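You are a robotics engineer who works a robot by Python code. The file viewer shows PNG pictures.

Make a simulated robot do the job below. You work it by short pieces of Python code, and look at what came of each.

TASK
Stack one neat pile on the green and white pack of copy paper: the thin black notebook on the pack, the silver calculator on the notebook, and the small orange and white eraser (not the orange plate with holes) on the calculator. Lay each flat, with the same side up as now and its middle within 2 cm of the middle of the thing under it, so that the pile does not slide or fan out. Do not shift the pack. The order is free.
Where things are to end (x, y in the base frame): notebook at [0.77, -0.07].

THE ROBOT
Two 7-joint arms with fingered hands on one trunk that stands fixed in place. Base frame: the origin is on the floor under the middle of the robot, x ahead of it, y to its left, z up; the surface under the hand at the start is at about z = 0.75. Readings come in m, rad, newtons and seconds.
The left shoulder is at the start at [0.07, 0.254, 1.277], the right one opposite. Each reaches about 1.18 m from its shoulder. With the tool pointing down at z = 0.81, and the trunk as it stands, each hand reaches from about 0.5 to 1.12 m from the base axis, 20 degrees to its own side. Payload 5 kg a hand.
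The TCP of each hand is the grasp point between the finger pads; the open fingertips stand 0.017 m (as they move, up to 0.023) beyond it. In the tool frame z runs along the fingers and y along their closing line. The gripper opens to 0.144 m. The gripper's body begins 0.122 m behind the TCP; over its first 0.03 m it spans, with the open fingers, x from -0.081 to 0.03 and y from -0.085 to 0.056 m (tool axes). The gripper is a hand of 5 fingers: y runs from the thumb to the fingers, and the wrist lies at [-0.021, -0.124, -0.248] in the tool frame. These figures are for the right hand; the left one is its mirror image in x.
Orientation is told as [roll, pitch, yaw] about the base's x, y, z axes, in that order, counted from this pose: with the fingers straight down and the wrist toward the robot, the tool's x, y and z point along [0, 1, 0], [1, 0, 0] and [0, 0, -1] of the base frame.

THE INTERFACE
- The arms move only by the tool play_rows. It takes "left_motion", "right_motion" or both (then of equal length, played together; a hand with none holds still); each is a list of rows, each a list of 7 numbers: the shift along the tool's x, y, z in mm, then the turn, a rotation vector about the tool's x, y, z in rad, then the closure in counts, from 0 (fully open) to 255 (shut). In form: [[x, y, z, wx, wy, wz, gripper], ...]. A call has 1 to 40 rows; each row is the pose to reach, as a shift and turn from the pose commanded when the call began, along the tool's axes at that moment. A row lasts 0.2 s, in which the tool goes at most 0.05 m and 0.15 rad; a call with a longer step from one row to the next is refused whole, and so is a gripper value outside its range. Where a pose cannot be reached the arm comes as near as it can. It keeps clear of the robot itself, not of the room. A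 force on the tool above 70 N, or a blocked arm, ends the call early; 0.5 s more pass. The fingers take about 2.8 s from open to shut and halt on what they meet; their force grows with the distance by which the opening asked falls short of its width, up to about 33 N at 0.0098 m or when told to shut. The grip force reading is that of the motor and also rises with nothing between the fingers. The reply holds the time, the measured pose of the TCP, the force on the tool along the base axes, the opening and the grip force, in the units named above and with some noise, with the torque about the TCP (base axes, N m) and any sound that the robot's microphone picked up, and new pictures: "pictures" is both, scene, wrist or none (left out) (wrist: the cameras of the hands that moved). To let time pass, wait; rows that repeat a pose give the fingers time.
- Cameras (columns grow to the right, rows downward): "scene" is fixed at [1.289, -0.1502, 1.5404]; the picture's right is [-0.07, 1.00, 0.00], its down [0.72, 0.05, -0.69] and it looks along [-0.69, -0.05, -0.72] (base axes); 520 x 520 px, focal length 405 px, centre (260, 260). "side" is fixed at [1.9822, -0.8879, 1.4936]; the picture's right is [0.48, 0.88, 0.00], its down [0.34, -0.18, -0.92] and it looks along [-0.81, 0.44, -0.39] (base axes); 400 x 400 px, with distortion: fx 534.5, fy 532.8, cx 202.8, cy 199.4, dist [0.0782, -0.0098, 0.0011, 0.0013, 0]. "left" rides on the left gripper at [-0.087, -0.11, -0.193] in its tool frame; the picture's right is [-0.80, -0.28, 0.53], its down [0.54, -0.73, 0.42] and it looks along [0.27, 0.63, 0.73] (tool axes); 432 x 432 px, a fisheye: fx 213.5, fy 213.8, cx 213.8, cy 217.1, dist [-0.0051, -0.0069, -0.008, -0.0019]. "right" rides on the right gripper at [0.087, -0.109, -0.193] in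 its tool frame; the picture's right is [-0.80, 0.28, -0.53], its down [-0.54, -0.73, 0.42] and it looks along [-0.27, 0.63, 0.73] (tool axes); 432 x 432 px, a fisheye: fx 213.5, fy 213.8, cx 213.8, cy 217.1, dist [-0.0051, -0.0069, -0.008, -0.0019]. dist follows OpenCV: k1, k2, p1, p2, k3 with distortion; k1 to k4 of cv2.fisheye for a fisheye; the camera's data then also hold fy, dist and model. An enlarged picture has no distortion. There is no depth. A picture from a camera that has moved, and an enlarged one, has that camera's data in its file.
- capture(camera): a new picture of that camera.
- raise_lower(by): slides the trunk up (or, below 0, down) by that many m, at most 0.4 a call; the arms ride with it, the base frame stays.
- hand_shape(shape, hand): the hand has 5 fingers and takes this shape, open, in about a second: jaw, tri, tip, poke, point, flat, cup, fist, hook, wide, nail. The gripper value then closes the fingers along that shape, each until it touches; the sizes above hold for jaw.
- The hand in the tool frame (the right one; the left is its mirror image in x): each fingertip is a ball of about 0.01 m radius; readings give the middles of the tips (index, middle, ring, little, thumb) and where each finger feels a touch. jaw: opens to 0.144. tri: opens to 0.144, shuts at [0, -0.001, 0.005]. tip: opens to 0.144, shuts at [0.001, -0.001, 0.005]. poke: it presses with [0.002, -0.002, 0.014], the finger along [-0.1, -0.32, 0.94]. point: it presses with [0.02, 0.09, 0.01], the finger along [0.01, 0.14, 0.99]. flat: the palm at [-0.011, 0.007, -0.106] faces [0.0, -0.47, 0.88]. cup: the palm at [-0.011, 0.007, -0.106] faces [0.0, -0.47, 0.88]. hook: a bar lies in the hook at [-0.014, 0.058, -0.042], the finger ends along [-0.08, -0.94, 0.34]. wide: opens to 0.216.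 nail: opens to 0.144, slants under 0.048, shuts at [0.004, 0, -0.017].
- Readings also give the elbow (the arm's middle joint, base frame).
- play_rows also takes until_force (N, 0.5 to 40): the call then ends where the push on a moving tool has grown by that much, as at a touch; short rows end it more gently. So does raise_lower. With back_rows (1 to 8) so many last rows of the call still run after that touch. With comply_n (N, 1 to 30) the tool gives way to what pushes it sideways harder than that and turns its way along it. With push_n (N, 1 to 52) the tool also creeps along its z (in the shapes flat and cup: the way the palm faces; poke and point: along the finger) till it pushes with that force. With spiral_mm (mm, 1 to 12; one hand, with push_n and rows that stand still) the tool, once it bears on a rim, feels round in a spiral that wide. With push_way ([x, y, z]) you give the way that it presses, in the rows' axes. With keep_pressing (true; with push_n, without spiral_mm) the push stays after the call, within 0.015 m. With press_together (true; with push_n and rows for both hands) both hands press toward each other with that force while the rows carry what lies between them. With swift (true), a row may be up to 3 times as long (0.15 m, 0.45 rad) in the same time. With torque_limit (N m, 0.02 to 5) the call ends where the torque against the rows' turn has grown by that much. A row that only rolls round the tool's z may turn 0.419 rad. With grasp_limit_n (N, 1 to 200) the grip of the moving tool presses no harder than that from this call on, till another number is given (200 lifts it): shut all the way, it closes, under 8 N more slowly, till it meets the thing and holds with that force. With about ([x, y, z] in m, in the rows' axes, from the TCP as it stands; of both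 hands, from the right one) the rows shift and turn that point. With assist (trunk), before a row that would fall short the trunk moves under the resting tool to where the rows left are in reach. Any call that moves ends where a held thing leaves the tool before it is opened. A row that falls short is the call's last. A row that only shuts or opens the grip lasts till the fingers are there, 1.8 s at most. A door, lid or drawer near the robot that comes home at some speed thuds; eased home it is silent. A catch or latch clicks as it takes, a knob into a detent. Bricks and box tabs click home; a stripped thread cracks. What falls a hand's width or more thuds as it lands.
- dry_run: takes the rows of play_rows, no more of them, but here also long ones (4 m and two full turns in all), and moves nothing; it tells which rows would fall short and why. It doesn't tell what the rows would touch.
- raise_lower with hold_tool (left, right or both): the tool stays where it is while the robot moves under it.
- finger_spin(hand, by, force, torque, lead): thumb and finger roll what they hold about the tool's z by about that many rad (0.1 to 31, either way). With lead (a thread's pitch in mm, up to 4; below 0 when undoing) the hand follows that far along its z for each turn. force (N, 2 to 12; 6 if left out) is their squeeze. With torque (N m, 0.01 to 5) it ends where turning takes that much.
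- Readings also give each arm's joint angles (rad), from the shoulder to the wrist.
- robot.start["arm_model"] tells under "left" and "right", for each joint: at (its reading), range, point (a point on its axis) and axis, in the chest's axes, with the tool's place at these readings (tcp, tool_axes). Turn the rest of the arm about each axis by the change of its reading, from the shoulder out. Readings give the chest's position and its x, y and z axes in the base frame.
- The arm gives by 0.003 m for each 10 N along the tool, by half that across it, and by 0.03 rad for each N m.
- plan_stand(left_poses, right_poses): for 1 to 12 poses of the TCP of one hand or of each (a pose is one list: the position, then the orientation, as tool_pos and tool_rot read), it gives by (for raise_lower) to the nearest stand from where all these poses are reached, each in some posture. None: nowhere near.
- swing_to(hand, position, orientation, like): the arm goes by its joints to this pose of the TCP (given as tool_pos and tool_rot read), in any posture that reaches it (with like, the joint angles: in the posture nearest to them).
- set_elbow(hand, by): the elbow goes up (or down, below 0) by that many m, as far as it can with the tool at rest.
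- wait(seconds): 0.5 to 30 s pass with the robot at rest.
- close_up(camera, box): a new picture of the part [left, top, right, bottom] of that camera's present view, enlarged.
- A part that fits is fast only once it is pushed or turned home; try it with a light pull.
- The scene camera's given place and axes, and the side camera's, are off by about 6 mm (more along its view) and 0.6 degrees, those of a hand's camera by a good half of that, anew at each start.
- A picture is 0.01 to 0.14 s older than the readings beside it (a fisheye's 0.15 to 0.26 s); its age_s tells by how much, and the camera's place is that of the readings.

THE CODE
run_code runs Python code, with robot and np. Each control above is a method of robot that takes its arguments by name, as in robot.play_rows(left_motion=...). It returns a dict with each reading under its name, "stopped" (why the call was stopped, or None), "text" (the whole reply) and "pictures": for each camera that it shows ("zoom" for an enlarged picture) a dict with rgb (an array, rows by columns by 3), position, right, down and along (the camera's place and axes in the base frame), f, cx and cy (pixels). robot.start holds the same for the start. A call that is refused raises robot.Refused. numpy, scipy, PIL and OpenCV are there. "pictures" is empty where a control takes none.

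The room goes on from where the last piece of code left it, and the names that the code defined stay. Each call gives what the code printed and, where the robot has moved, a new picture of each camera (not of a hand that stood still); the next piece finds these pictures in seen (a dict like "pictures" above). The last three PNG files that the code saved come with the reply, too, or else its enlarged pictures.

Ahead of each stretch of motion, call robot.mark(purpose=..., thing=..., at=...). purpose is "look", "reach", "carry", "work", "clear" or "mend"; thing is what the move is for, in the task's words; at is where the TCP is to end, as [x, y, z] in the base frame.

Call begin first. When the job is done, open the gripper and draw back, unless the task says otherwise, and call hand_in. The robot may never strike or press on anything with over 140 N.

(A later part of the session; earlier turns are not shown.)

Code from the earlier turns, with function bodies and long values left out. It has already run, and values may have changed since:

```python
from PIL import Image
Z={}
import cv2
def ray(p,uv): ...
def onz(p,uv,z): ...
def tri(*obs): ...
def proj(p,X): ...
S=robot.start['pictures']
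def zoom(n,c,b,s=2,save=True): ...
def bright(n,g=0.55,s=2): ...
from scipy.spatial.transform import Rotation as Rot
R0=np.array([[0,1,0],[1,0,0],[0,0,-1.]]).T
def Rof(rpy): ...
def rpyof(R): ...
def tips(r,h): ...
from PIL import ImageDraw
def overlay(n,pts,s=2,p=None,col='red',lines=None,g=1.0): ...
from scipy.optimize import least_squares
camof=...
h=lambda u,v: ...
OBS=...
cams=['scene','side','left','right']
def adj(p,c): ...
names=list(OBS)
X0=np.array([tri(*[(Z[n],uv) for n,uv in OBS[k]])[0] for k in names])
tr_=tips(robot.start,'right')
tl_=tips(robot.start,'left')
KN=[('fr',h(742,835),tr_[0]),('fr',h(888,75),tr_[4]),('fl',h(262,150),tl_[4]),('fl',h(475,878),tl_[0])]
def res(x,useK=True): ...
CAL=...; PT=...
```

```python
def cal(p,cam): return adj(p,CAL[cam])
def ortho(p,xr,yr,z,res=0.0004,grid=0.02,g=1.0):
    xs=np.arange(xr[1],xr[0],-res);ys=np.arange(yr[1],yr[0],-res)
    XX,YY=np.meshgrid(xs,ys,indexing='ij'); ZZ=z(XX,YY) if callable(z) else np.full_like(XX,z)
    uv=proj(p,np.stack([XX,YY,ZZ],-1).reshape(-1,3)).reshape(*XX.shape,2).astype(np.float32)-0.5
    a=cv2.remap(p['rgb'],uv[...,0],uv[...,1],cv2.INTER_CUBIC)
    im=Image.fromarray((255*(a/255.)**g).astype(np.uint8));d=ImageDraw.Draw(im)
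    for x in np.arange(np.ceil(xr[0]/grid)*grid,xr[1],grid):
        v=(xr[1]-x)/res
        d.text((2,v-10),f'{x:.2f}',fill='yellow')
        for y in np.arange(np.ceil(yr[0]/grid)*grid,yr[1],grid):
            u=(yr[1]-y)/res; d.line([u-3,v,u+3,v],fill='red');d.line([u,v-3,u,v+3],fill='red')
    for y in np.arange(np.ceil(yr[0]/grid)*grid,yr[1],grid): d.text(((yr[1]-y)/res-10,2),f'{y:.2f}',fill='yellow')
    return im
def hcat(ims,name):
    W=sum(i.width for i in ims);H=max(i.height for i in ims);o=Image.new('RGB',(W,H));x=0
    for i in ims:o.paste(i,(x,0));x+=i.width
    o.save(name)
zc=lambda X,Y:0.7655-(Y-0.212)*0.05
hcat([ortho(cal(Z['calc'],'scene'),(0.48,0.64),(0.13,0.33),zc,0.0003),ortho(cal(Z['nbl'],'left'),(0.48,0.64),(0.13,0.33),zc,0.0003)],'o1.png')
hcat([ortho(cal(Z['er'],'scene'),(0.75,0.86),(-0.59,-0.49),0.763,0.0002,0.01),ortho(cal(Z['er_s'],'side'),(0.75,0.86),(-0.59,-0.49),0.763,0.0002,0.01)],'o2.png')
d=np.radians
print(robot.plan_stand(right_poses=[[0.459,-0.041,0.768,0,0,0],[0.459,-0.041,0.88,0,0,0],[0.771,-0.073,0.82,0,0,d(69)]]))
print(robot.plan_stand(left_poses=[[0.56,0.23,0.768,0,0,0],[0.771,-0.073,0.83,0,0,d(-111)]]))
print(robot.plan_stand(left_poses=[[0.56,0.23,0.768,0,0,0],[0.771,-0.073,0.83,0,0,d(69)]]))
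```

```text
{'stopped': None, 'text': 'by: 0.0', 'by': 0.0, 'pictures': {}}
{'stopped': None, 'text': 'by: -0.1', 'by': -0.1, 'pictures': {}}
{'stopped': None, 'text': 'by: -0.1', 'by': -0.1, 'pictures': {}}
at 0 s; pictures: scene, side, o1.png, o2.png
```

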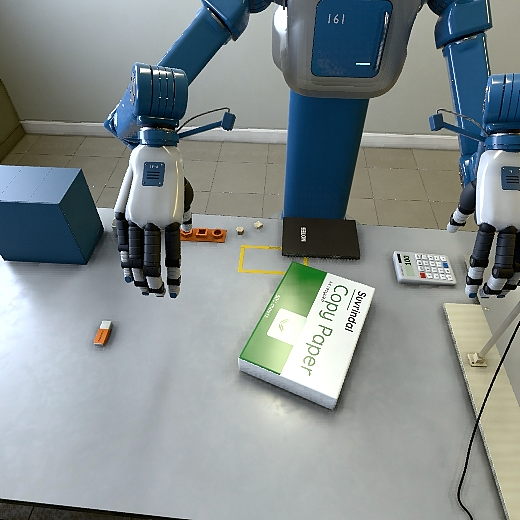

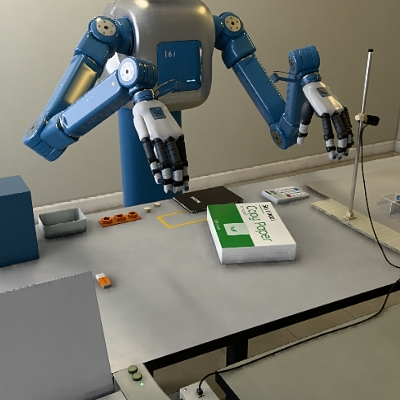

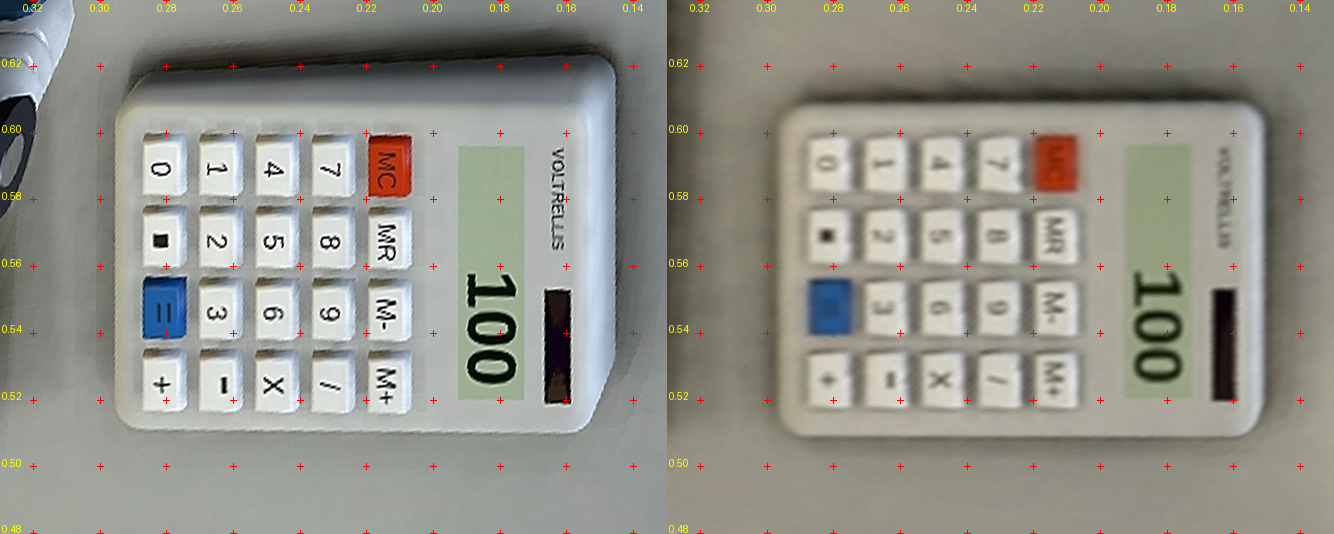

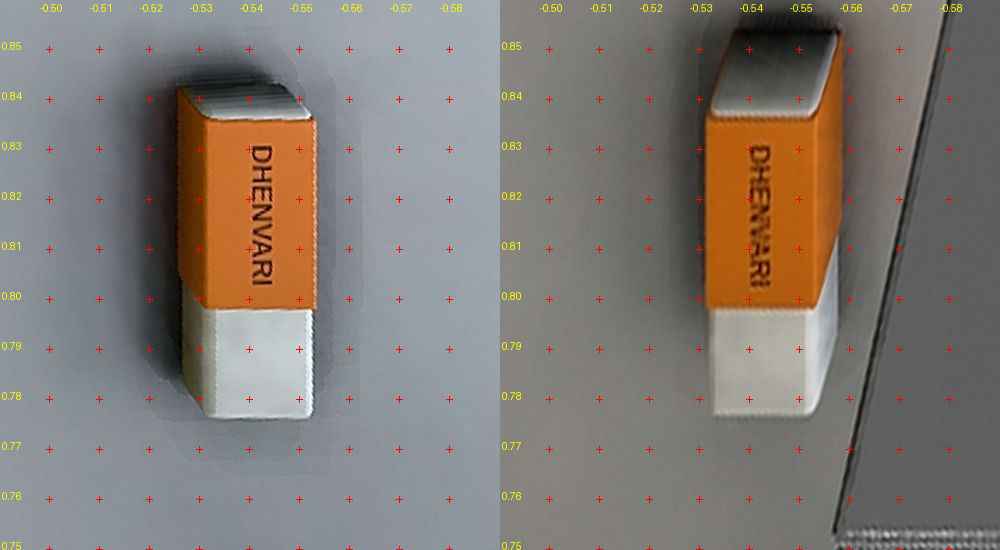

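```python
from scipy.interpolate import PchipInterpolator, CubicSpline
last=robot.start
def cur(hd,r=None):
    r=r or last
    return np.array(r[hd+'_tool_pos']),Rof(r[hd+'_tool_rot'])
def torows(base,poses):
    p0,Rb=base
    return [list(map(float,np.r_[Rb.T@(p-p0)*1000,Rot.from_matrix(Rb.T@R).as_rotvec(),np.clip(round(g),0,255)])) for p,R,g in poses]
def path(way,vmax=0.04,wmax=0.12,n=None,ease=True):
    """way: list of [x,y,z,roll,pitch,yaw,grip]; smooth path through them"""
    W=np.array(way,float)
    seg=[max(np.linalg.norm(W[i+1,:3]-W[i,:3])/vmax,np.linalg.norm(W[i+1,3:6]-W[i,3:6])/wmax,1e-3) for i in range(len(W)-1)]
    t=np.r_[0,np.cumsum(seg)]; f=PchipInterpolator(t,W,axis=0)
    tt=np.linspace(0,t[-1],600);Q=f(tt)
    ds=np.maximum(np.linalg.norm(np.diff(Q[:,:3],axis=0),axis=1)/vmax,np.linalg.norm(np.diff(Q[:,3:6],axis=0),axis=1)/wmax)+1e-9
    s=np.r_[0,np.cumsum(ds)]
    N=n or int(np.ceil(s[-1]+(2.5 if ease else 0)))
    if ease and N>=4:
        v=np.ones(N)
        for i,a in enumerate((0.35,0.7)): v[i]=min(v[i],a)
        for i,a in enumerate((0.25,0.5,0.8)): v[-1-i]=min(v[-1-i],a)
    else: v=np.ones(N)
    u=np.cumsum(v)/v.sum()*s[-1]
    Q=f(np.interp(u,s,tt))
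    return [(q[:3],Rof(q[3:6]),q[6]) for q in Q]
def here(hd,g): return list(last[hd+'_tool_pos'])+list(last[hd+'_tool_rot'])+[g]
def dry(hd,poses):
    r=robot.dry_run(**{hd+'_motion':torows(cur(hd),poses)}); print(hd,len(poses),r['text']); return r
def show(r,hd):
    print('stopped:',r['stopped'],'t',r.get('time'))
    for k in r:
        if k.startswith(hd) or k.startswith('sound') or k=='chest position': print(' ',k,r[k])
def play(hd,poses,base=None,**kw):
    global last
    r=robot.play_rows(**{hd+'_motion':torows(base or cur(hd),poses)},**kw); last=r; show(r,hd); return r
H=here('right',0)
dry('right',path([H,[0.459,-0.041,0.86,0,0,0,0],[0.459,-0.041,0.768,0,0,0,0]]))
dry('right',path([H,[0.459,-0.041,0.86,0,0,0,0],[0.459,-0.041,0.768,0,0,0,0],[0.459,-0.041,0.86,0,0,0,0],[0.771,-0.073,0.87,0,0,d(69),0],[0.771,-0.073,0.82,0,0,d(69),0]],0.05,0.15))
dry('right',path([H,[0.8065,-0.542,0.86,0,0,d(90),0],[0.8065,-0.542,0.768,0,0,d(90),0]]))
H=here('left',0)
for yw in (-111,69,-21):
    dry('left',path([H,[0.56,0.224,0.86,0,0,0,0],[0.56,0.224,0.768,0,0,0,0],[0.56,0.224,0.86,0,0,0,0],[0.771,-0.073,0.87,0,0,d(yw),0],[0.771,-0.073,0.83,0,0,d(yw),0]],0.05,0.15))
```

```text
right 18 every row is in reach
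right fingertips at the last pose, as now bent (base frame): [[0.54, -0.03, 0.764], [0.541, -0.055, 0.763], [0.542, -0.078, 0.769], [0.539, -0.1, 0.796], [0.376, -0.039, 0.766]]
right 26 every row is in reach
right fingertips at the last pose, as now bent (base frame): [[0.792, 0.007, 0.817], [0.815, -0.001, 0.816], [0.837, -0.008, 0.822], [0.857, -0.019, 0.848], [0.741, -0.149, 0.819]]
right 19 every row is in reach
right fingertips at the last pose, as now bent (base frame): [[0.797, -0.46, 0.765], [0.822, -0.459, 0.764], [0.845, -0.458, 0.77], [0.867, -0.461, 0.796], [0.806, -0.624, 0.767]]
left 25 every row is in reach
left fingertips at the last pose, as now bent (base frame): [[0.733, -0.145, 0.826], [0.756, -0.155, 0.825], [0.777, -0.164, 0.831], [0.799, -0.169, 0.857], [0.801, 0.005, 0.828]]
left 20 every row is in reach
left fingertips at the last pose, as now bent (base frame): [[0.808, 0.0, 0.826], [0.785, 0.01, 0.825], [0.764, 0.019, 0.831], [0.743, 0.024, 0.857], [0.741, -0.15, 0.828]]
left 20 every row is in reach
left fingertips at the last pose, as now bent (base frame): [[0.843, -0.11, 0.826], [0.853, -0.087, 0.825], [0.862, -0.066, 0.831], [0.867, -0.044, 0.857], [0.693, -0.043, 0.828]]
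at 0 s; pictures: scene, side
```

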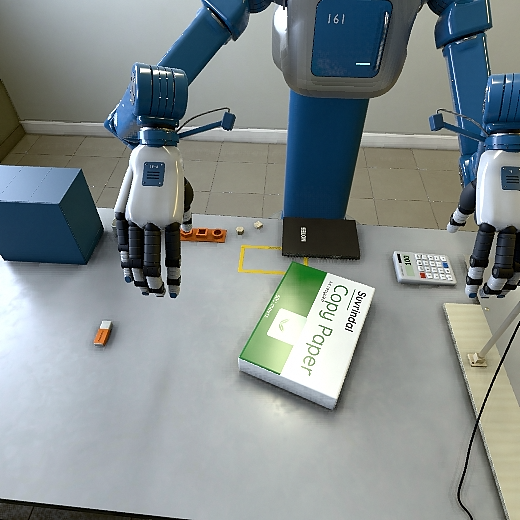

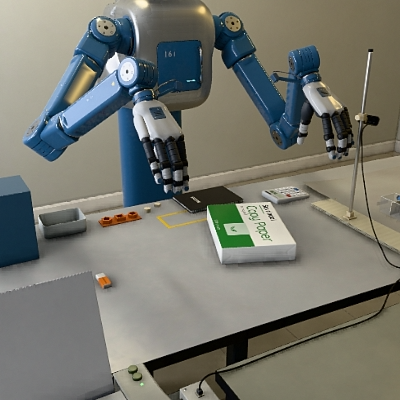

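```python
AM=robot.start['arm_model']
def fk(hd,q,r=None):
    r=r or last
    m=AM[hd];R=np.eye(3);t=np.zeros(3);pts=[];axs=[]
    for a,p,ax,qq in zip(m['at'],m['point'],m['axis'],q):
        p=np.array(p);ax=np.array(ax)/np.linalg.norm(ax);pts.append(R@p+t);axs.append(R@ax)
        Rj=Rot.from_rotvec(ax*(qq-a)).as_matrix();t=R@(p-Rj@p)+t;R=R@Rj
    C=np.array(r['chest axes']).T;c=np.array(r['chest position'])
    return C@(R@np.array(m['tcp'])+t)+c,C@R@np.array(m['tool_axes']).T,np.array(pts)@C.T+c,np.array(axs)@C.T
def ikpath(hd,poses,q=None,pr=3):
    q=np.array(q if q is not None else last[hd+'_joint angles'],float);rg=np.array(AM[hd]['range'])
    for i,(p,R,g) in enumerate(poses):
        for it in range(30):
            P,Rr,pts,axs=fk(hd,q);e=np.r_[p-P,0.3*Rot.from_matrix(R@Rr.T).as_rotvec()]
            J=np.concatenate([np.cross(axs,P-pts),0.3*axs],1).T
            q=np.clip(q+J.T@np.linalg.solve(J@J.T+1e-4*np.eye(6),e),rg[:,0],rg[:,1])
        if i%pr==0 or i==len(poses)-1: print(i,p.round(3),'elbow',pts[3].round(3),'wrist',pts[5].round(3),q.round(2),round(np.linalg.norm(e),4))
    return q
sc=cal(S['scene'],'scene');sd=cal(S['side'],'side')
print('box',onz(sc,(103,229),0.751),onz(sc,(86,264),0.751),tri((sc,(60,214)),(sd,(31,193))),tri((sc,(81,168)),(sd,(20,176))))
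print('rod',tri((sc,(477,359)),(sd,(351,214))),)
b=tri((sc,(477,359)),(sd,(351,214)))[0]
print([ (z,proj(sd,[b[0],b[1],z]).round(0)) for z in (1.0,1.2,1.3,1.35)])
H=here('right',0)
q=ikpath('right',path([H,[0.459,-0.041,0.86,0,0,0,0],[0.459,-0.041,0.768,0,0,0,0],[0.459,-0.041,0.86,0,0,0,0],[0.771,-0.073,0.87,0,0,d(69),0],[0.771,-0.073,0.82,0,0,d(69),0],[0.8065,-0.542,0.86,0,0,d(90),0],[0.8065,-0.542,0.768,0,0,d(90),0]],0.05,0.15))
H=here('left',0)
for yw in (-111,69):
  q=ikpath('left',path([H,[0.56,0.224,0.86,0,0,0,0],[0.56,0.224,0.768,0,0,0,0],[0.56,0.224,0.86,0,0,0,0],[0.771,-0.073,0.87,0,0,d(yw),0],[0.771,-0.073,0.83,0,0,d(yw),0]],0.05,0.15))
```

```text
box [ 0.4571 -0.6629  0.751 ] [ 0.5945 -0.6626  0.751 ] (array([ 0.6154, -0.6548,  0.9511]), [0.0076, 0.0076]) (array([ 0.4597, -0.6571,  0.9575]), [0.0023, 0.0023])
rod (array([0.832 , 0.2739, 0.778 ]), [0.0023, 0.0023])
[(1.0, array([[358., 147.]])), (1.2, array([[366.,  81.]])), (1.3, array([[370.,  45.]])), (1.35, array([[373.,  26.]]))]
0 [ 0.771 -0.327  1.001] elbow [ 0.335 -0.54   1.018] wrist [ 0.648 -0.348  1.249] [ 0.71  0.69 -0.4   1.89  0.65 -1.63  0.51] 0.0
3 [ 0.674 -0.238  0.994] elbow [ 0.32  -0.523  0.987] wrist [ 0.55  -0.259  1.242] [ 0.63  0.65 -0.46  2.18  0.58 -1.79  0.71] 0.0
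6 [ 0.568 -0.141  0.969] elbow [ 0.317 -0.475  0.946] wrist [ 0.444 -0.162  1.218] [ 0.57  0.54 -0.64  2.41  0.41 -1.98  0.9 ] 0.0
9 [ 0.472 -0.053  0.904] elbow [ 0.323 -0.449  0.935] wrist [ 0.348 -0.075  1.152] [ 0.6   0.49 -1.06  2.5   0.21 -2.01  1.21] 0.0073
12 [ 0.459 -0.041  0.774] elbow [ 0.262 -0.475  0.912] wrist [ 0.335 -0.062  1.022] [ 0.45  0.56 -1.22  2.35 -0.   -1.75  1.28] 0.0
15 [ 0.506 -0.046  0.865] elbow [ 0.315 -0.485  0.951] wrist [ 0.387 -0.089  1.113] [ 0.6   0.58 -1.08  2.4   0.28 -1.75  1.08] 0.0
18 [ 0.62  -0.057  0.868] elbow [ 0.347 -0.526  1.015] wrist [ 0.531 -0.147  1.116] [ 0.76  0.68 -1.02  2.13  0.69 -1.3   0.57] 0.0
21 [ 0.734 -0.069  0.87 ] elbow [ 0.401 -0.505  1.06 ] wrist [ 0.691 -0.188  1.118] [ 0.94  0.63 -1.05  1.71  1.2  -1.1  -0.18] 0.0
24 [ 0.775 -0.121  0.824] elbow [ 0.404 -0.5    1.06 ] wrist [ 0.755 -0.246  1.072] [ 0.95  0.62 -1.04  1.47  1.42 -1.09 -0.62] 0.0
27 [ 0.786 -0.267  0.837] elbow [ 0.377 -0.551  1.084] wrist [ 0.78  -0.393  1.085] [ 0.95  0.75 -0.97  1.34  1.64 -1.22 -0.99] 0.0
30 [ 0.797 -0.413  0.849] elbow [ 0.373 -0.57   1.111] wrist [ 0.805 -0.538  1.097] [ 1.    0.8  -0.92  1.08  1.76 -1.42 -1.37] 0.0
33 [ 0.806 -0.542  0.844] elbow [ 0.416 -0.541  1.145] wrist [ 0.828 -0.666  1.092] [ 1.15  0.72 -0.94  0.58  1.75 -1.63 -1.8 ] 0.0
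36 [ 0.806 -0.542  0.768] elbow [ 0.453 -0.484  1.134] wrist [ 0.828 -0.666  1.016] [ 1.16  0.57 -0.96  0.25  1.72 -1.59 -2.01] 0.0
0 [0.722 0.201 0.985] elbow [0.345 0.379 0.919] wrist [0.598 0.222 1.234] [ 0.58  0.29 -0.29  2.04  0.27 -1.88  0.4 ] 0.0
3 [0.603 0.218 0.932] elbow [0.234 0.414 0.868] wrist [0.479 0.239 1.18 ] [ 0.3   0.37 -0.25  2.33  0.26 -1.89  0.45] 0.0
6 [0.56  0.224 0.8  ] elbow [0.102 0.433 0.846] wrist [0.436 0.245 1.048] [-0.01  0.41 -0.26  2.3   0.15 -1.56  0.46] 0.0
9 [0.567 0.214 0.863] elbow [0.153 0.432 0.852] wrist [0.445 0.243 1.111] [ 0.11  0.41 -0.26  2.36  0.24 -1.7   0.42] 0.0
12 [0.615 0.146 0.866] elbow [0.223 0.432 0.872] wrist [0.517 0.225 1.115] [ 0.28  0.42 -0.35  2.19  0.53 -1.59  0.13] 0.0
15 [0.663 0.079 0.868] elbow [0.302 0.41  0.901] wrist [0.608 0.192 1.116] [ 0.48  0.37 -0.46  1.95  0.8  -1.53 -0.23] 0.0
18 [0.711 0.011 0.869] elbow [0.382 0.36  0.944] wrist [0.71  0.137 1.118] [ 0.68  0.27 -0.57  1.63  1.04 -1.54 -0.64] 0.0
21 [ 0.759 -0.057  0.87 ] elbow [0.455 0.28  1.011] wrist [0.812 0.058 1.118] [ 0.9   0.1  -0.67  1.2   1.21 -1.63 -1.11] 0.0
24 [ 0.771 -0.073  0.83 ] elbow [0.464 0.251 1.023] wrist [0.836 0.035 1.078] [ 0.94  0.04 -0.71  1.02  1.22 -1.61 -1.29] 0.0
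0 [0.722 0.201 0.985] elbow [0.345 0.379 0.919] wrist [0.598 0.222 1.234] [ 0.58  0.29 -0.29  2.04  0.27 -1.88  0.4 ] 0.0
3 [0.603 0.218 0.932] elbow [0.234 0.414 0.868] wrist [0.479 0.239 1.18 ] [ 0.3   0.37 -0.25  2.33  0.26 -1.89  0.45] 0.0
6 [0.56  0.224 0.8  ] elbow [0.101 0.433 0.846] wrist [0.436 0.245 1.048] [-0.01  0.41 -0.26  2.3   0.15 -1.56  0.46] 0.0
9 [0.572 0.207 0.863] elbow [0.161 0.407 0.844] wrist [0.446 0.22  1.111] [ 0.13  0.36 -0.29  2.35  0.11 -1.77  0.51] 0.0
12 [0.649 0.098 0.868] elbow [0.259 0.264 0.849] wrist [0.53  0.056 1.116] [ 0.35  0.06 -0.52  2.06 -0.35 -1.96  0.83] 0.0
15 [ 0.726 -0.01   0.869] elbow [0.32  0.11  0.908] wrist [ 0.637 -0.099  1.118] [ 0.52 -0.28 -0.5   1.57 -0.69 -2.01  1.17] 0.0006
18 [ 0.771 -0.073  0.842] elbow [0.365 0.057 0.971] wrist [ 0.707 -0.181  1.09 ] [ 0.69 -0.4  -0.46  1.15 -0.68 -2.    1.53] 0.0007
19 [ 0.771 -0.073  0.83 ] elbow [0.362 0.057 0.968] wrist [ 0.707 -0.181  1.078] [ 0.68 -0.4  -0.46  1.14 -0.68 -1.98  1.55] 0.0
at 0 s; pictures: none, as the robot has not moved
```

```python
robot.mark(purpose='reach',thing='thin black notebook',at=[0.459,-0.039,0.766])
last=robot.hand_shape(shape='wide',hand='right'); show(last,'right')
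H=here('right',0)
P=path([H,[0.52,-0.095,0.895,0,d(-1.5),0,45],[0.459,-0.039,0.805,0,d(-2),0,55]])
r=play('right',P,pictures='both')
print(tips(last,'right'))
```

```text
stopped: None t 0.9
  right_tool_pos [0.7844, -0.3381, 1.0008]
  right_tool_rot [0.002, 0.002, 0.0]
  right_contact_force [0.0, 0.1, -0.5]
  right_ft_torque [0.07, -0.03, 0.04]
  right_opening 0.1781
  right_gripper_force 0.1
  right_shape wide
  right_fingertips [[0.0085, 0.1156, -0.0229], [-0.0159, 0.1164, -0.0229], [-0.0397, 0.1143, -0.0239], [-0.0641, 0.106, -0.0476], [0.0052, -0.1198, -0.0198]]
  right_joint angles [0.719, 0.693, -0.394, 1.864, 0.663, -1.62, 0.489]
  right_elbow [0.3391, -0.5395, 1.0224]
  chest position [0.0074, -0.0008, 1.278]
stopped: None t 5.4
  right_tool_pos [0.4595, -0.0378, 0.8072]
  right_tool_rot [-0.001, -0.039, -0.002]
  right_contact_force [-0.7, 0.2, 0.7]
  right_ft_torque [0.0, -0.01, 0.02]
  right_opening 0.1674
  right_gripper_force 0.0
  right_shape wide
  right_fingertips [[0.0084, 0.094, -0.0037], [-0.016, 0.0951, -0.0019], [-0.0394, 0.0966, -0.0081], [-0.0615, 0.092, -0.0349], [-0.0001, -0.0954, -0.003]]
  right_joint angles [0.29, 0.464, -1.042, 2.409, -0.133, -1.819, 1.068]
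  right_elbow [0.2082, -0.4367, 0.8674]
  right joints allow a turn about the tool's z of [0.698, -5.585]
  chest position [0.0059, -0.0001, 1.2759]
[[ 0.5533 -0.0296  0.8146]
 [ 0.5544 -0.054   0.8128]
 [ 0.5556 -0.0774  0.8191]
 [ 0.5499 -0.0994  0.8457]
 [ 0.3641 -0.0377  0.8065]]
at 5 s; pictures: scene, right, side
```

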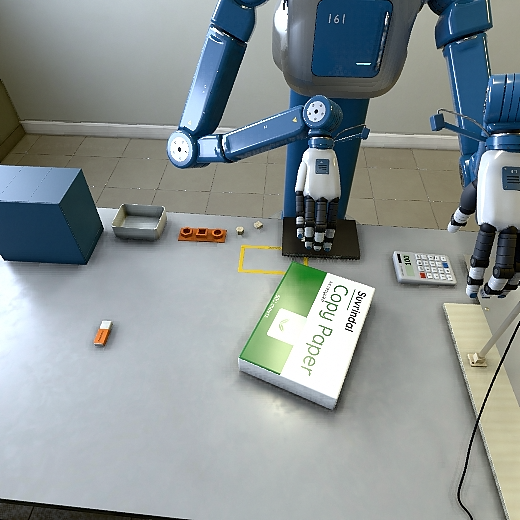

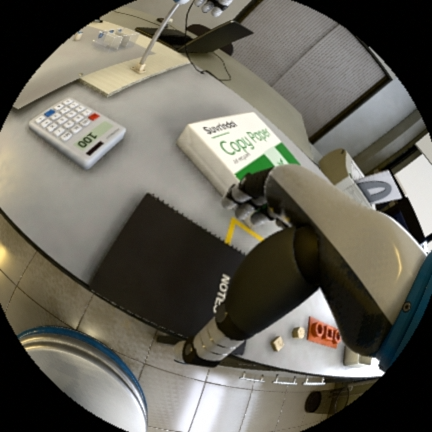

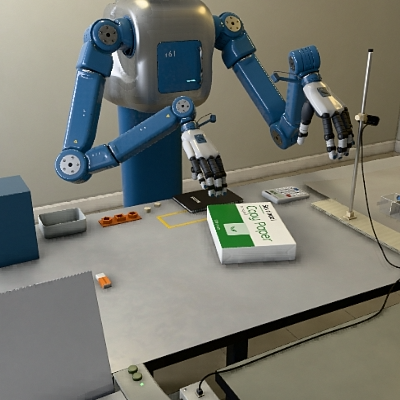

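```python
NB=[PT['N1'],PT['N2'],PT['N3'],PT['N4'],PT['N1']]
zoom('hr','right',[80,180,280,380],save=False)
print({a:b for a,b in Z['hr'].items() if a in('f','cx','cy')})
overlay('hr0',tips(last,'right'),s=3,p=seen['right'],lines=[NB,[PT[k] for k in('P1','P2','P3','P4','P1')]],g=0.6)
ortho(seen['right'],(0.34,0.62),(-0.2,0.12),0.763,0.0004,g=0.6).save('o1.png')
```

```text
{'f': 301.6, 'cx': 306.0, 'cy': 61.3}
at 5 s; pictures: hr0.png, o1.png
```

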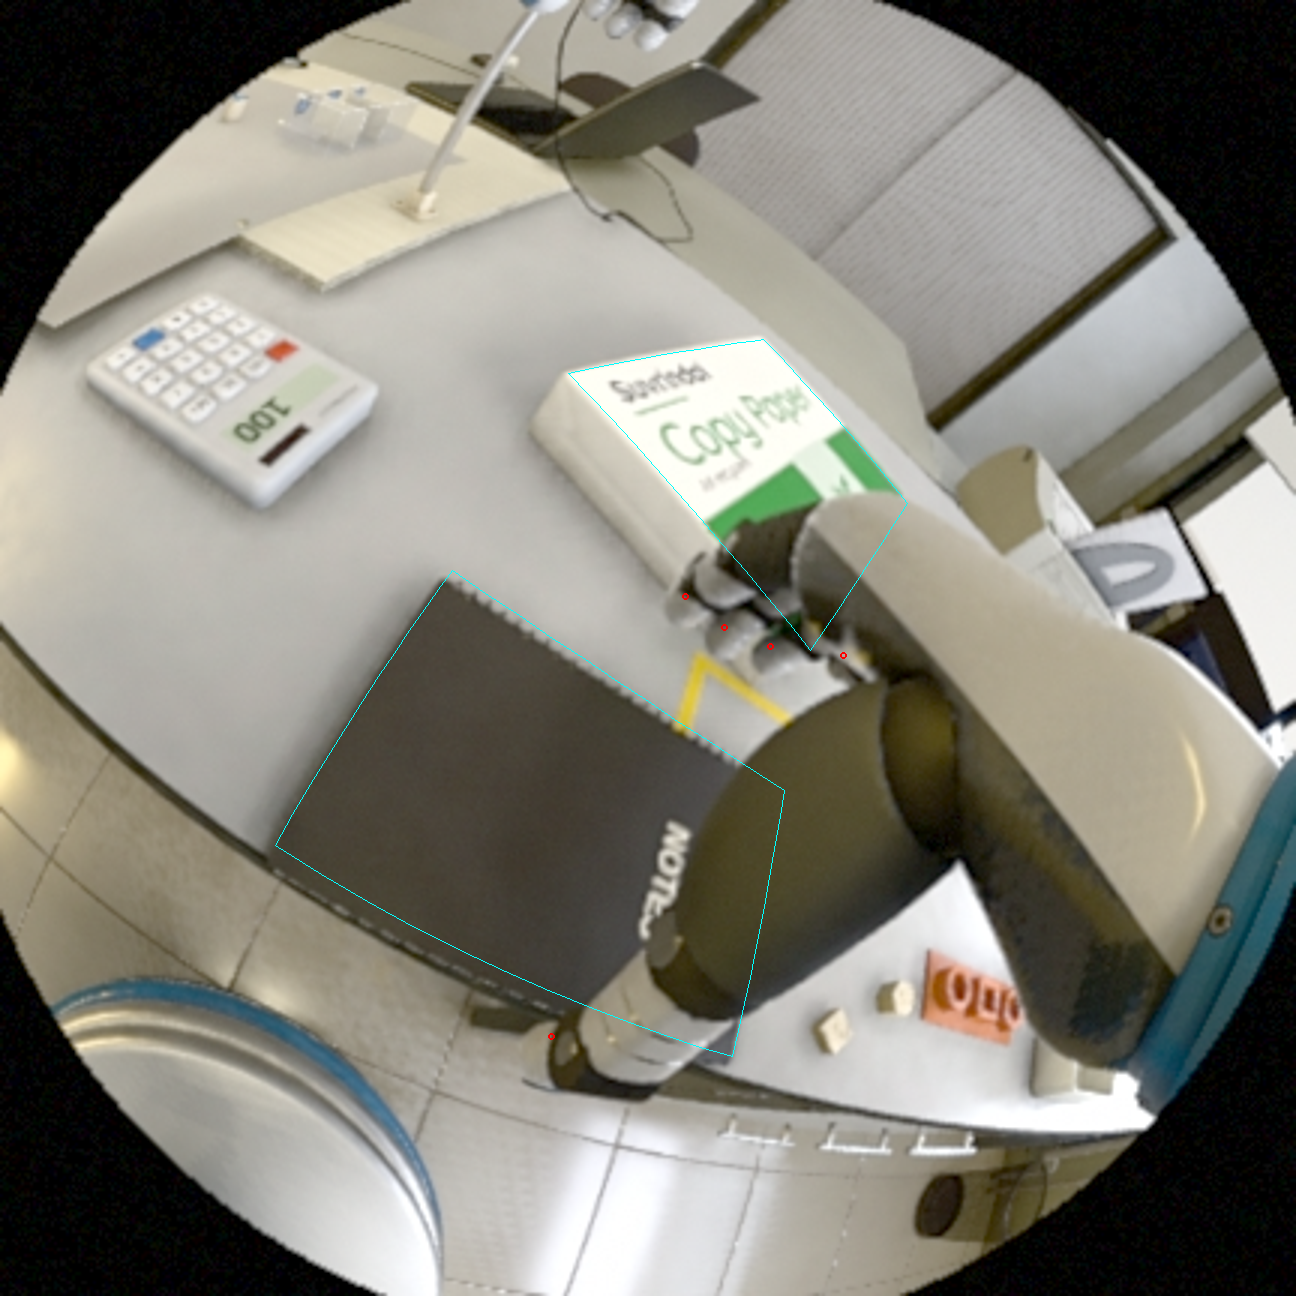

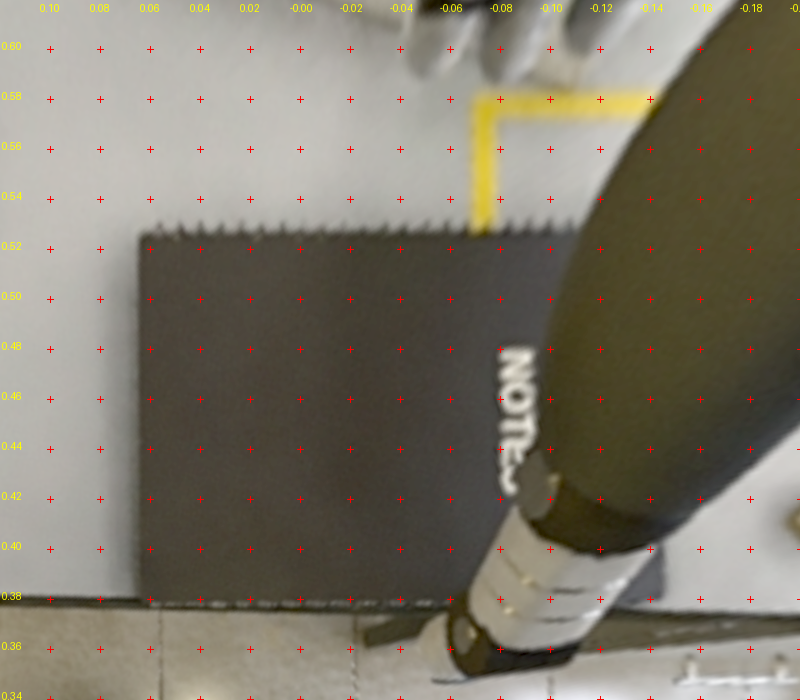

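```python
H=here('right',55)
P=path([H,[0.456,-0.039,0.780,0,d(-2),0,55],[0.456,-0.039,0.750,0,d(-2),0,55]],vmax=0.005,ease=False)
r=play('right',P,until_force=2.5,pictures='wrist')
print(tips(last,'right'))
print(r['text'])
```

```text
stopped: stopped in row 12 (right hand): the force on the tool changed by as much as was asked; the commanded pose now lies on the row's line, as far along as the tool got t 8.5
  right_tool_pos [0.4556, -0.0398, 0.754]
  right_tool_rot [-0.005, -0.04, 0.003]
  right_contact_force [0.7, 0.1, 0.7]
  right_ft_torque [-0.01, -0.07, -0.03]
  right_opening 0.1696
  right_gripper_force 0.0
  right_shape wide
  right_fingertips [[0.0084, 0.094, -0.0037], [-0.016, 0.0951, -0.0019], [-0.0394, 0.0966, -0.0081], [-0.0615, 0.092, -0.0349], [-0.0006, -0.0965, -0.0047]]
  right_touch [[0.0089, 0.085, -0.004], [-0.0103, 0.0989, 0.0086], None, None, None]
  right_joint angles [0.234, 0.503, -1.075, 2.337, -0.182, -1.693, 1.105]
  right_elbow [0.1871, -0.4502, 0.8694]
  right joints allow a turn about the tool's z of [0.873, -5.411]
  chest position [0.0059, -0.0002, 1.2758]
[[ 0.5494 -0.0311  0.7614]
 [ 0.5506 -0.0555  0.7598]
 [ 0.5519 -0.0789  0.7662]
 [ 0.5463 -0.1009  0.7929]
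 [ 0.359  -0.0407  0.7548]]
time: 8.5
left_tool_pos: [0.7388, 0.1995, 0.9891]
left_tool_rot: [0.0, 0.003, 0.001]
left_contact_force: [0.2, -0.2, 0.6]
left_ft_torque: [-0.01, 0.0, 0.03]
left_opening: 0.1437
left_gripper_force: 0.0
left_shape: jaw
left_fingertips: [[-0.0095, 0.0804, 0.0052], [0.0159, 0.0812, 0.0065], [0.0388, 0.083, -0.0002], [0.0606, 0.0798, -0.0258], [-0.0005, -0.083, 0.0037]]
left_joint angles: [0.607, 0.284, -0.293, 2.011, 0.274, -1.876, 0.398]
left_elbow: [0.3588, 0.3767, 0.9236]
right_tool_pos: [0.4556, -0.0398, 0.754]
right_tool_rot: [-0.005, -0.04, 0.003]
right_contact_force: [0.7, 0.1, 0.7]
right_ft_torque: [-0.01, -0.07, -0.03]
right_opening: 0.1696
right_gripper_force: 0.0
right_shape: wide
right_fingertips: [[0.0084, 0.094, -0.0037], [-0.016, 0.0951, -0.0019], [-0.0394, 0.0966, -0.0081], [-0.0615, 0.092, -0.0349], [-0.0006, -0.0965, -0.0047]]
right_touch: [[0.0089, 0.085, -0.004], [-0.0103, 0.0989, 0.0086], -, -, -]
right_joint angles: [0.234, 0.503, -1.075, 2.337, -0.182, -1.693, 1.105]
right_elbow: [0.1871, -0.4502, 0.8694]
right joints allow a turn about the tool's z of: [0.873, -5.411]
trunk travel left (down, up): [-0.375, 0.565]
chest position: [0.0059, -0.0002, 1.2758]
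chest axes: [[1.0, 0.0, -0.0044], [0.0, 1.0, -0.0002], [0.0044, 0.0002, 1.0]]
stopped in row 12 (right hand): the force on the tool changed by as much as was asked; the commanded pose now lies on the row's line, as far along as the tool got
at 8 s; pictures: scene, right, side
```

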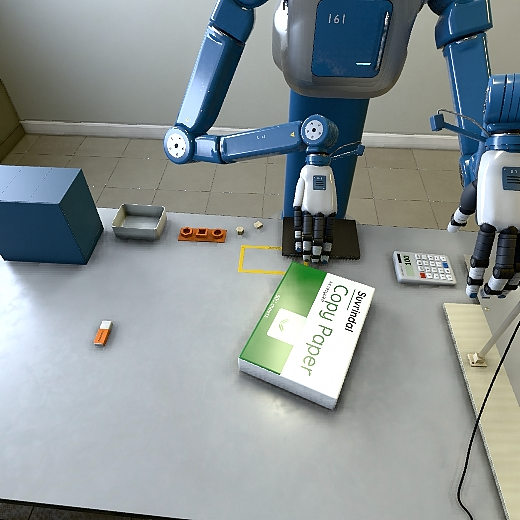

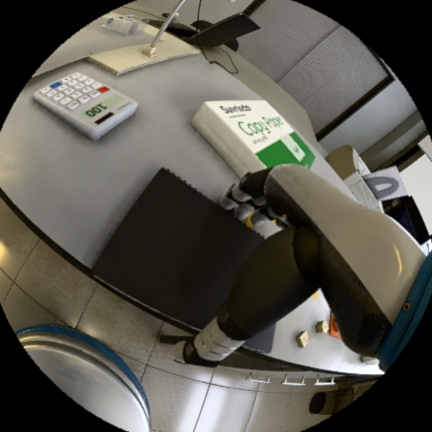

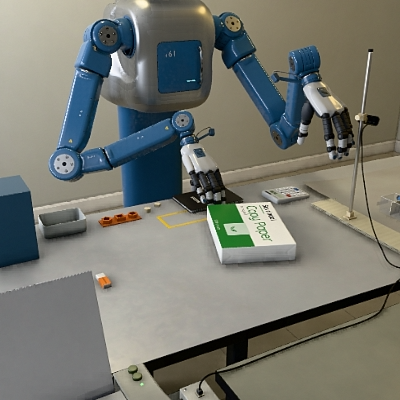

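```python
zoom('a','scene',[277,200,365,288]);bright('a')
zoom('b','side',[168,160,240,232]);bright('b')
ortho(cal(seen['right'],'right'),(0.34,0.62),(-0.2,0.12),0.762,0.0004,g=0.6).save('o1.png')
```

```text
at 8 s; pictures: a.png, b.png, o1.png
```

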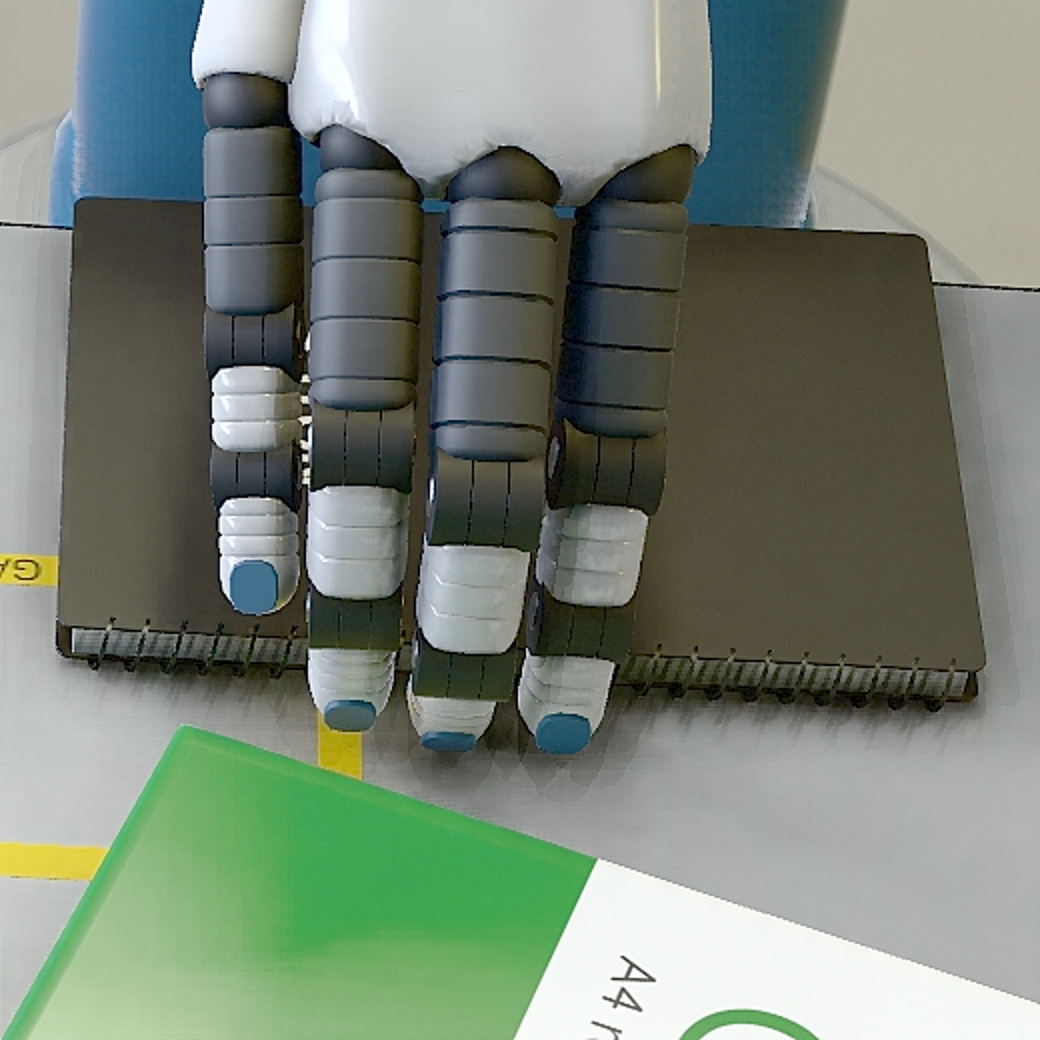

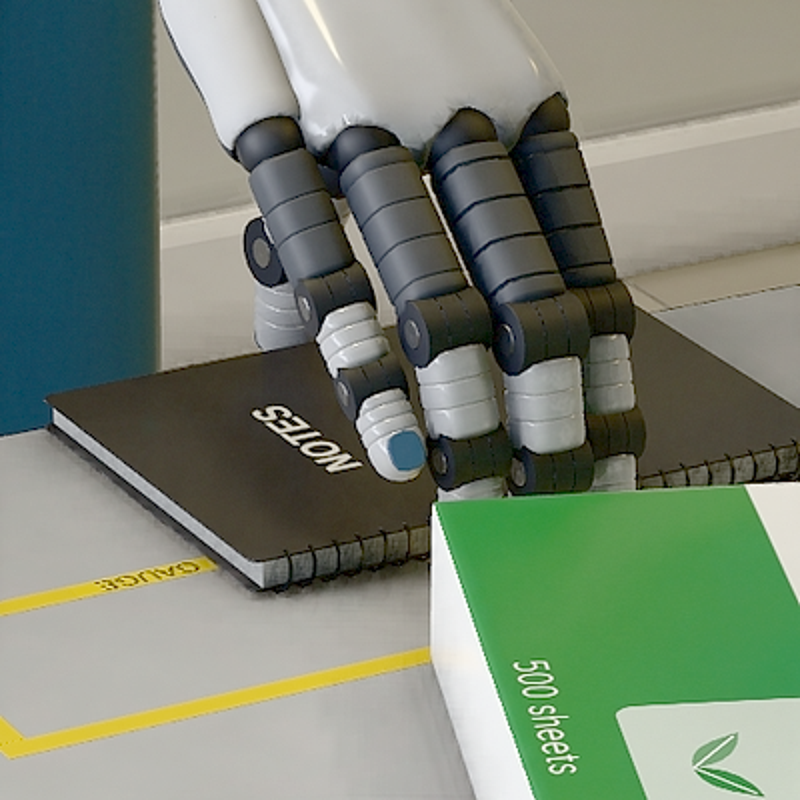

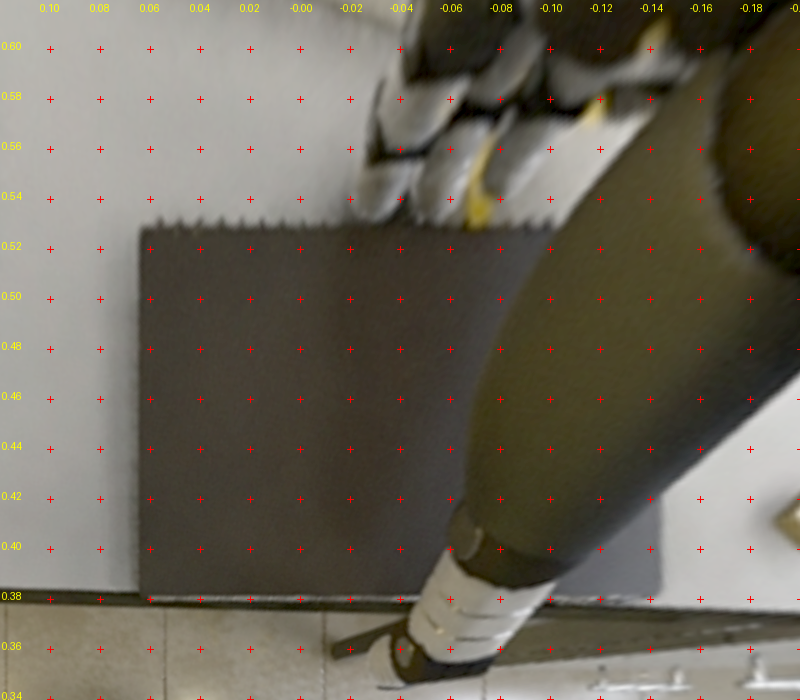

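```python
p0,Rb=cur('right'); rp=np.array(last['right_tool_rot'])
P=[(p0+[0,0,dz],Rof([0,pt,0]),g) for dz,pt,g in [(0.003,-0.035,66),(0.0053,-0.030,78),(0.0058,-0.028,95),(0.0058,-0.028,255),(0.0058,-0.028,255)]]
r=play('right',P,grasp_limit_n=15,pictures='wrist')
print(tips(last,'right'))
```

```text
stopped: None t 10.1
  right_tool_pos [0.4553, -0.0401, 0.7606]
  right_tool_rot [0.0, -0.027, 0.001]
  right_contact_force [-1.0, 0.7, 2.4]
  right_mean force [0.01, 0.49, 0.95]
  right_ft_torque [-0.01, -0.22, 0.04]
  right_opening 0.16
  right_gripper_force 14.8
  right_shape wide
  right_fingertips [[0.0096, 0.0908, -0.0009], [-0.0155, 0.0919, 0.0001], [-0.0389, 0.09, -0.0037], [-0.0613, 0.0835, -0.0288], [-0.0002, -0.0809, 0.002]]
  right_touch [[0.0089, 0.0829, 0.0005], [-0.0161, 0.0836, 0.0002], [-0.0392, 0.0829, -0.0003], None, [0.0008, -0.0723, -0.0009]]
  right_joint angles [0.239, 0.496, -1.063, 2.346, -0.162, -1.71, 1.1]
  right_elbow [0.1882, -0.45, 0.8658]
  right joints allow a turn about the tool's z of [0.873, -5.411]
  chest position [0.0057, -0.0001, 1.2758]
[[ 0.546  -0.0304  0.764 ]
 [ 0.5472 -0.0555  0.763 ]
 [ 0.5452 -0.0789  0.7667]
 [ 0.5381 -0.1013  0.7916]
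 [ 0.3745 -0.0404  0.7564]]
at 10 s; pictures: scene, right, side
```

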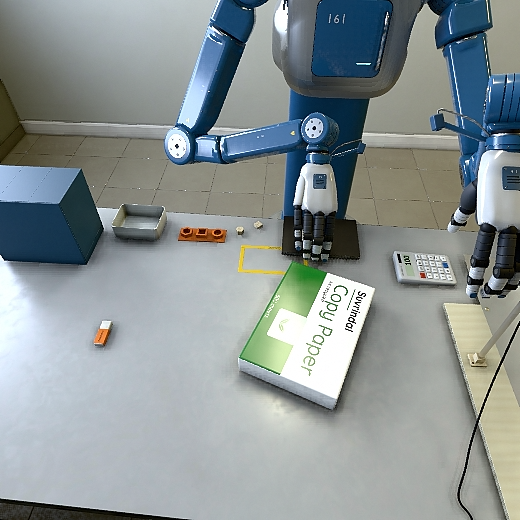

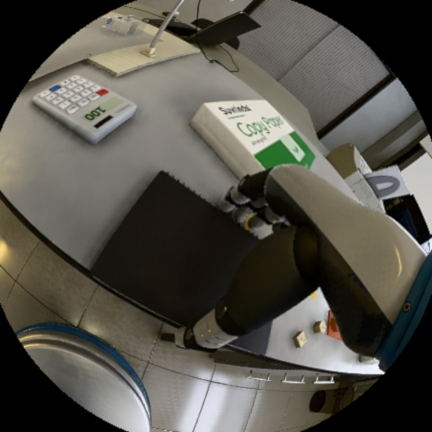

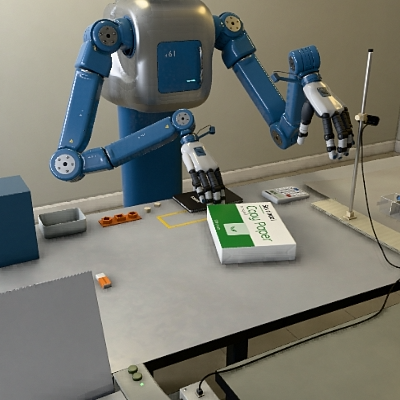

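```python
robot.mark(purpose='carry',thing='thin black notebook',at=[0.770,-0.077,0.812])
p0,Rb=cur('right')
P=[(p0+[0,0,dz],Rb,255) for dz in (0.003,0.009,0.017,0.025,0.030)]
r=play('right',P,pictures='wrist')
print(tips(last,'right'))
zoom('a','scene',[277,190,365,278]);bright('a')
zoom('b','side',[168,160,240,232]);bright('b')
```

```text
stopped: stopped in row 5 (right hand): the held thing left the tool; the commanded pose is now the measured one t 11.5
  right_tool_pos [0.4556, -0.0397, 0.7815]
  right_tool_rot [0.002, -0.019, 0.0]
  right_contact_force [-1.1, -0.3, 1.7]
  right_ft_torque [0.01, 0.11, -0.02]
  right_opening 0.135
  right_gripper_force 15.1
  right_shape wide
  right_fingertips [[0.0082, 0.0749, 0.0063], [-0.0157, 0.0771, 0.0068], [-0.0389, 0.0864, -0.0027], [-0.0609, 0.0782, -0.0248], [0.0001, -0.0613, 0.0086]]
  right_touch [None, None, None, None, [-0.0002, -0.0606, 0.0179]]
  right_joint angles [0.253, 0.478, -1.04, 2.377, -0.138, -1.766, 1.075]
  right_elbow [0.1955, -0.4417, 0.8662]
  right joints allow a turn about the tool's z of [0.873, -5.411]
  chest position [0.0057, -0.0002, 1.2759]
[[ 0.5306 -0.0315  0.7766]
 [ 0.5328 -0.0554  0.7761]
 [ 0.5419 -0.0786  0.7858]
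 [ 0.5333 -0.1006  0.8077]
 [ 0.3945 -0.0396  0.7717]]
at 13 s; pictures: scene, right, side, a.png, b.png
```

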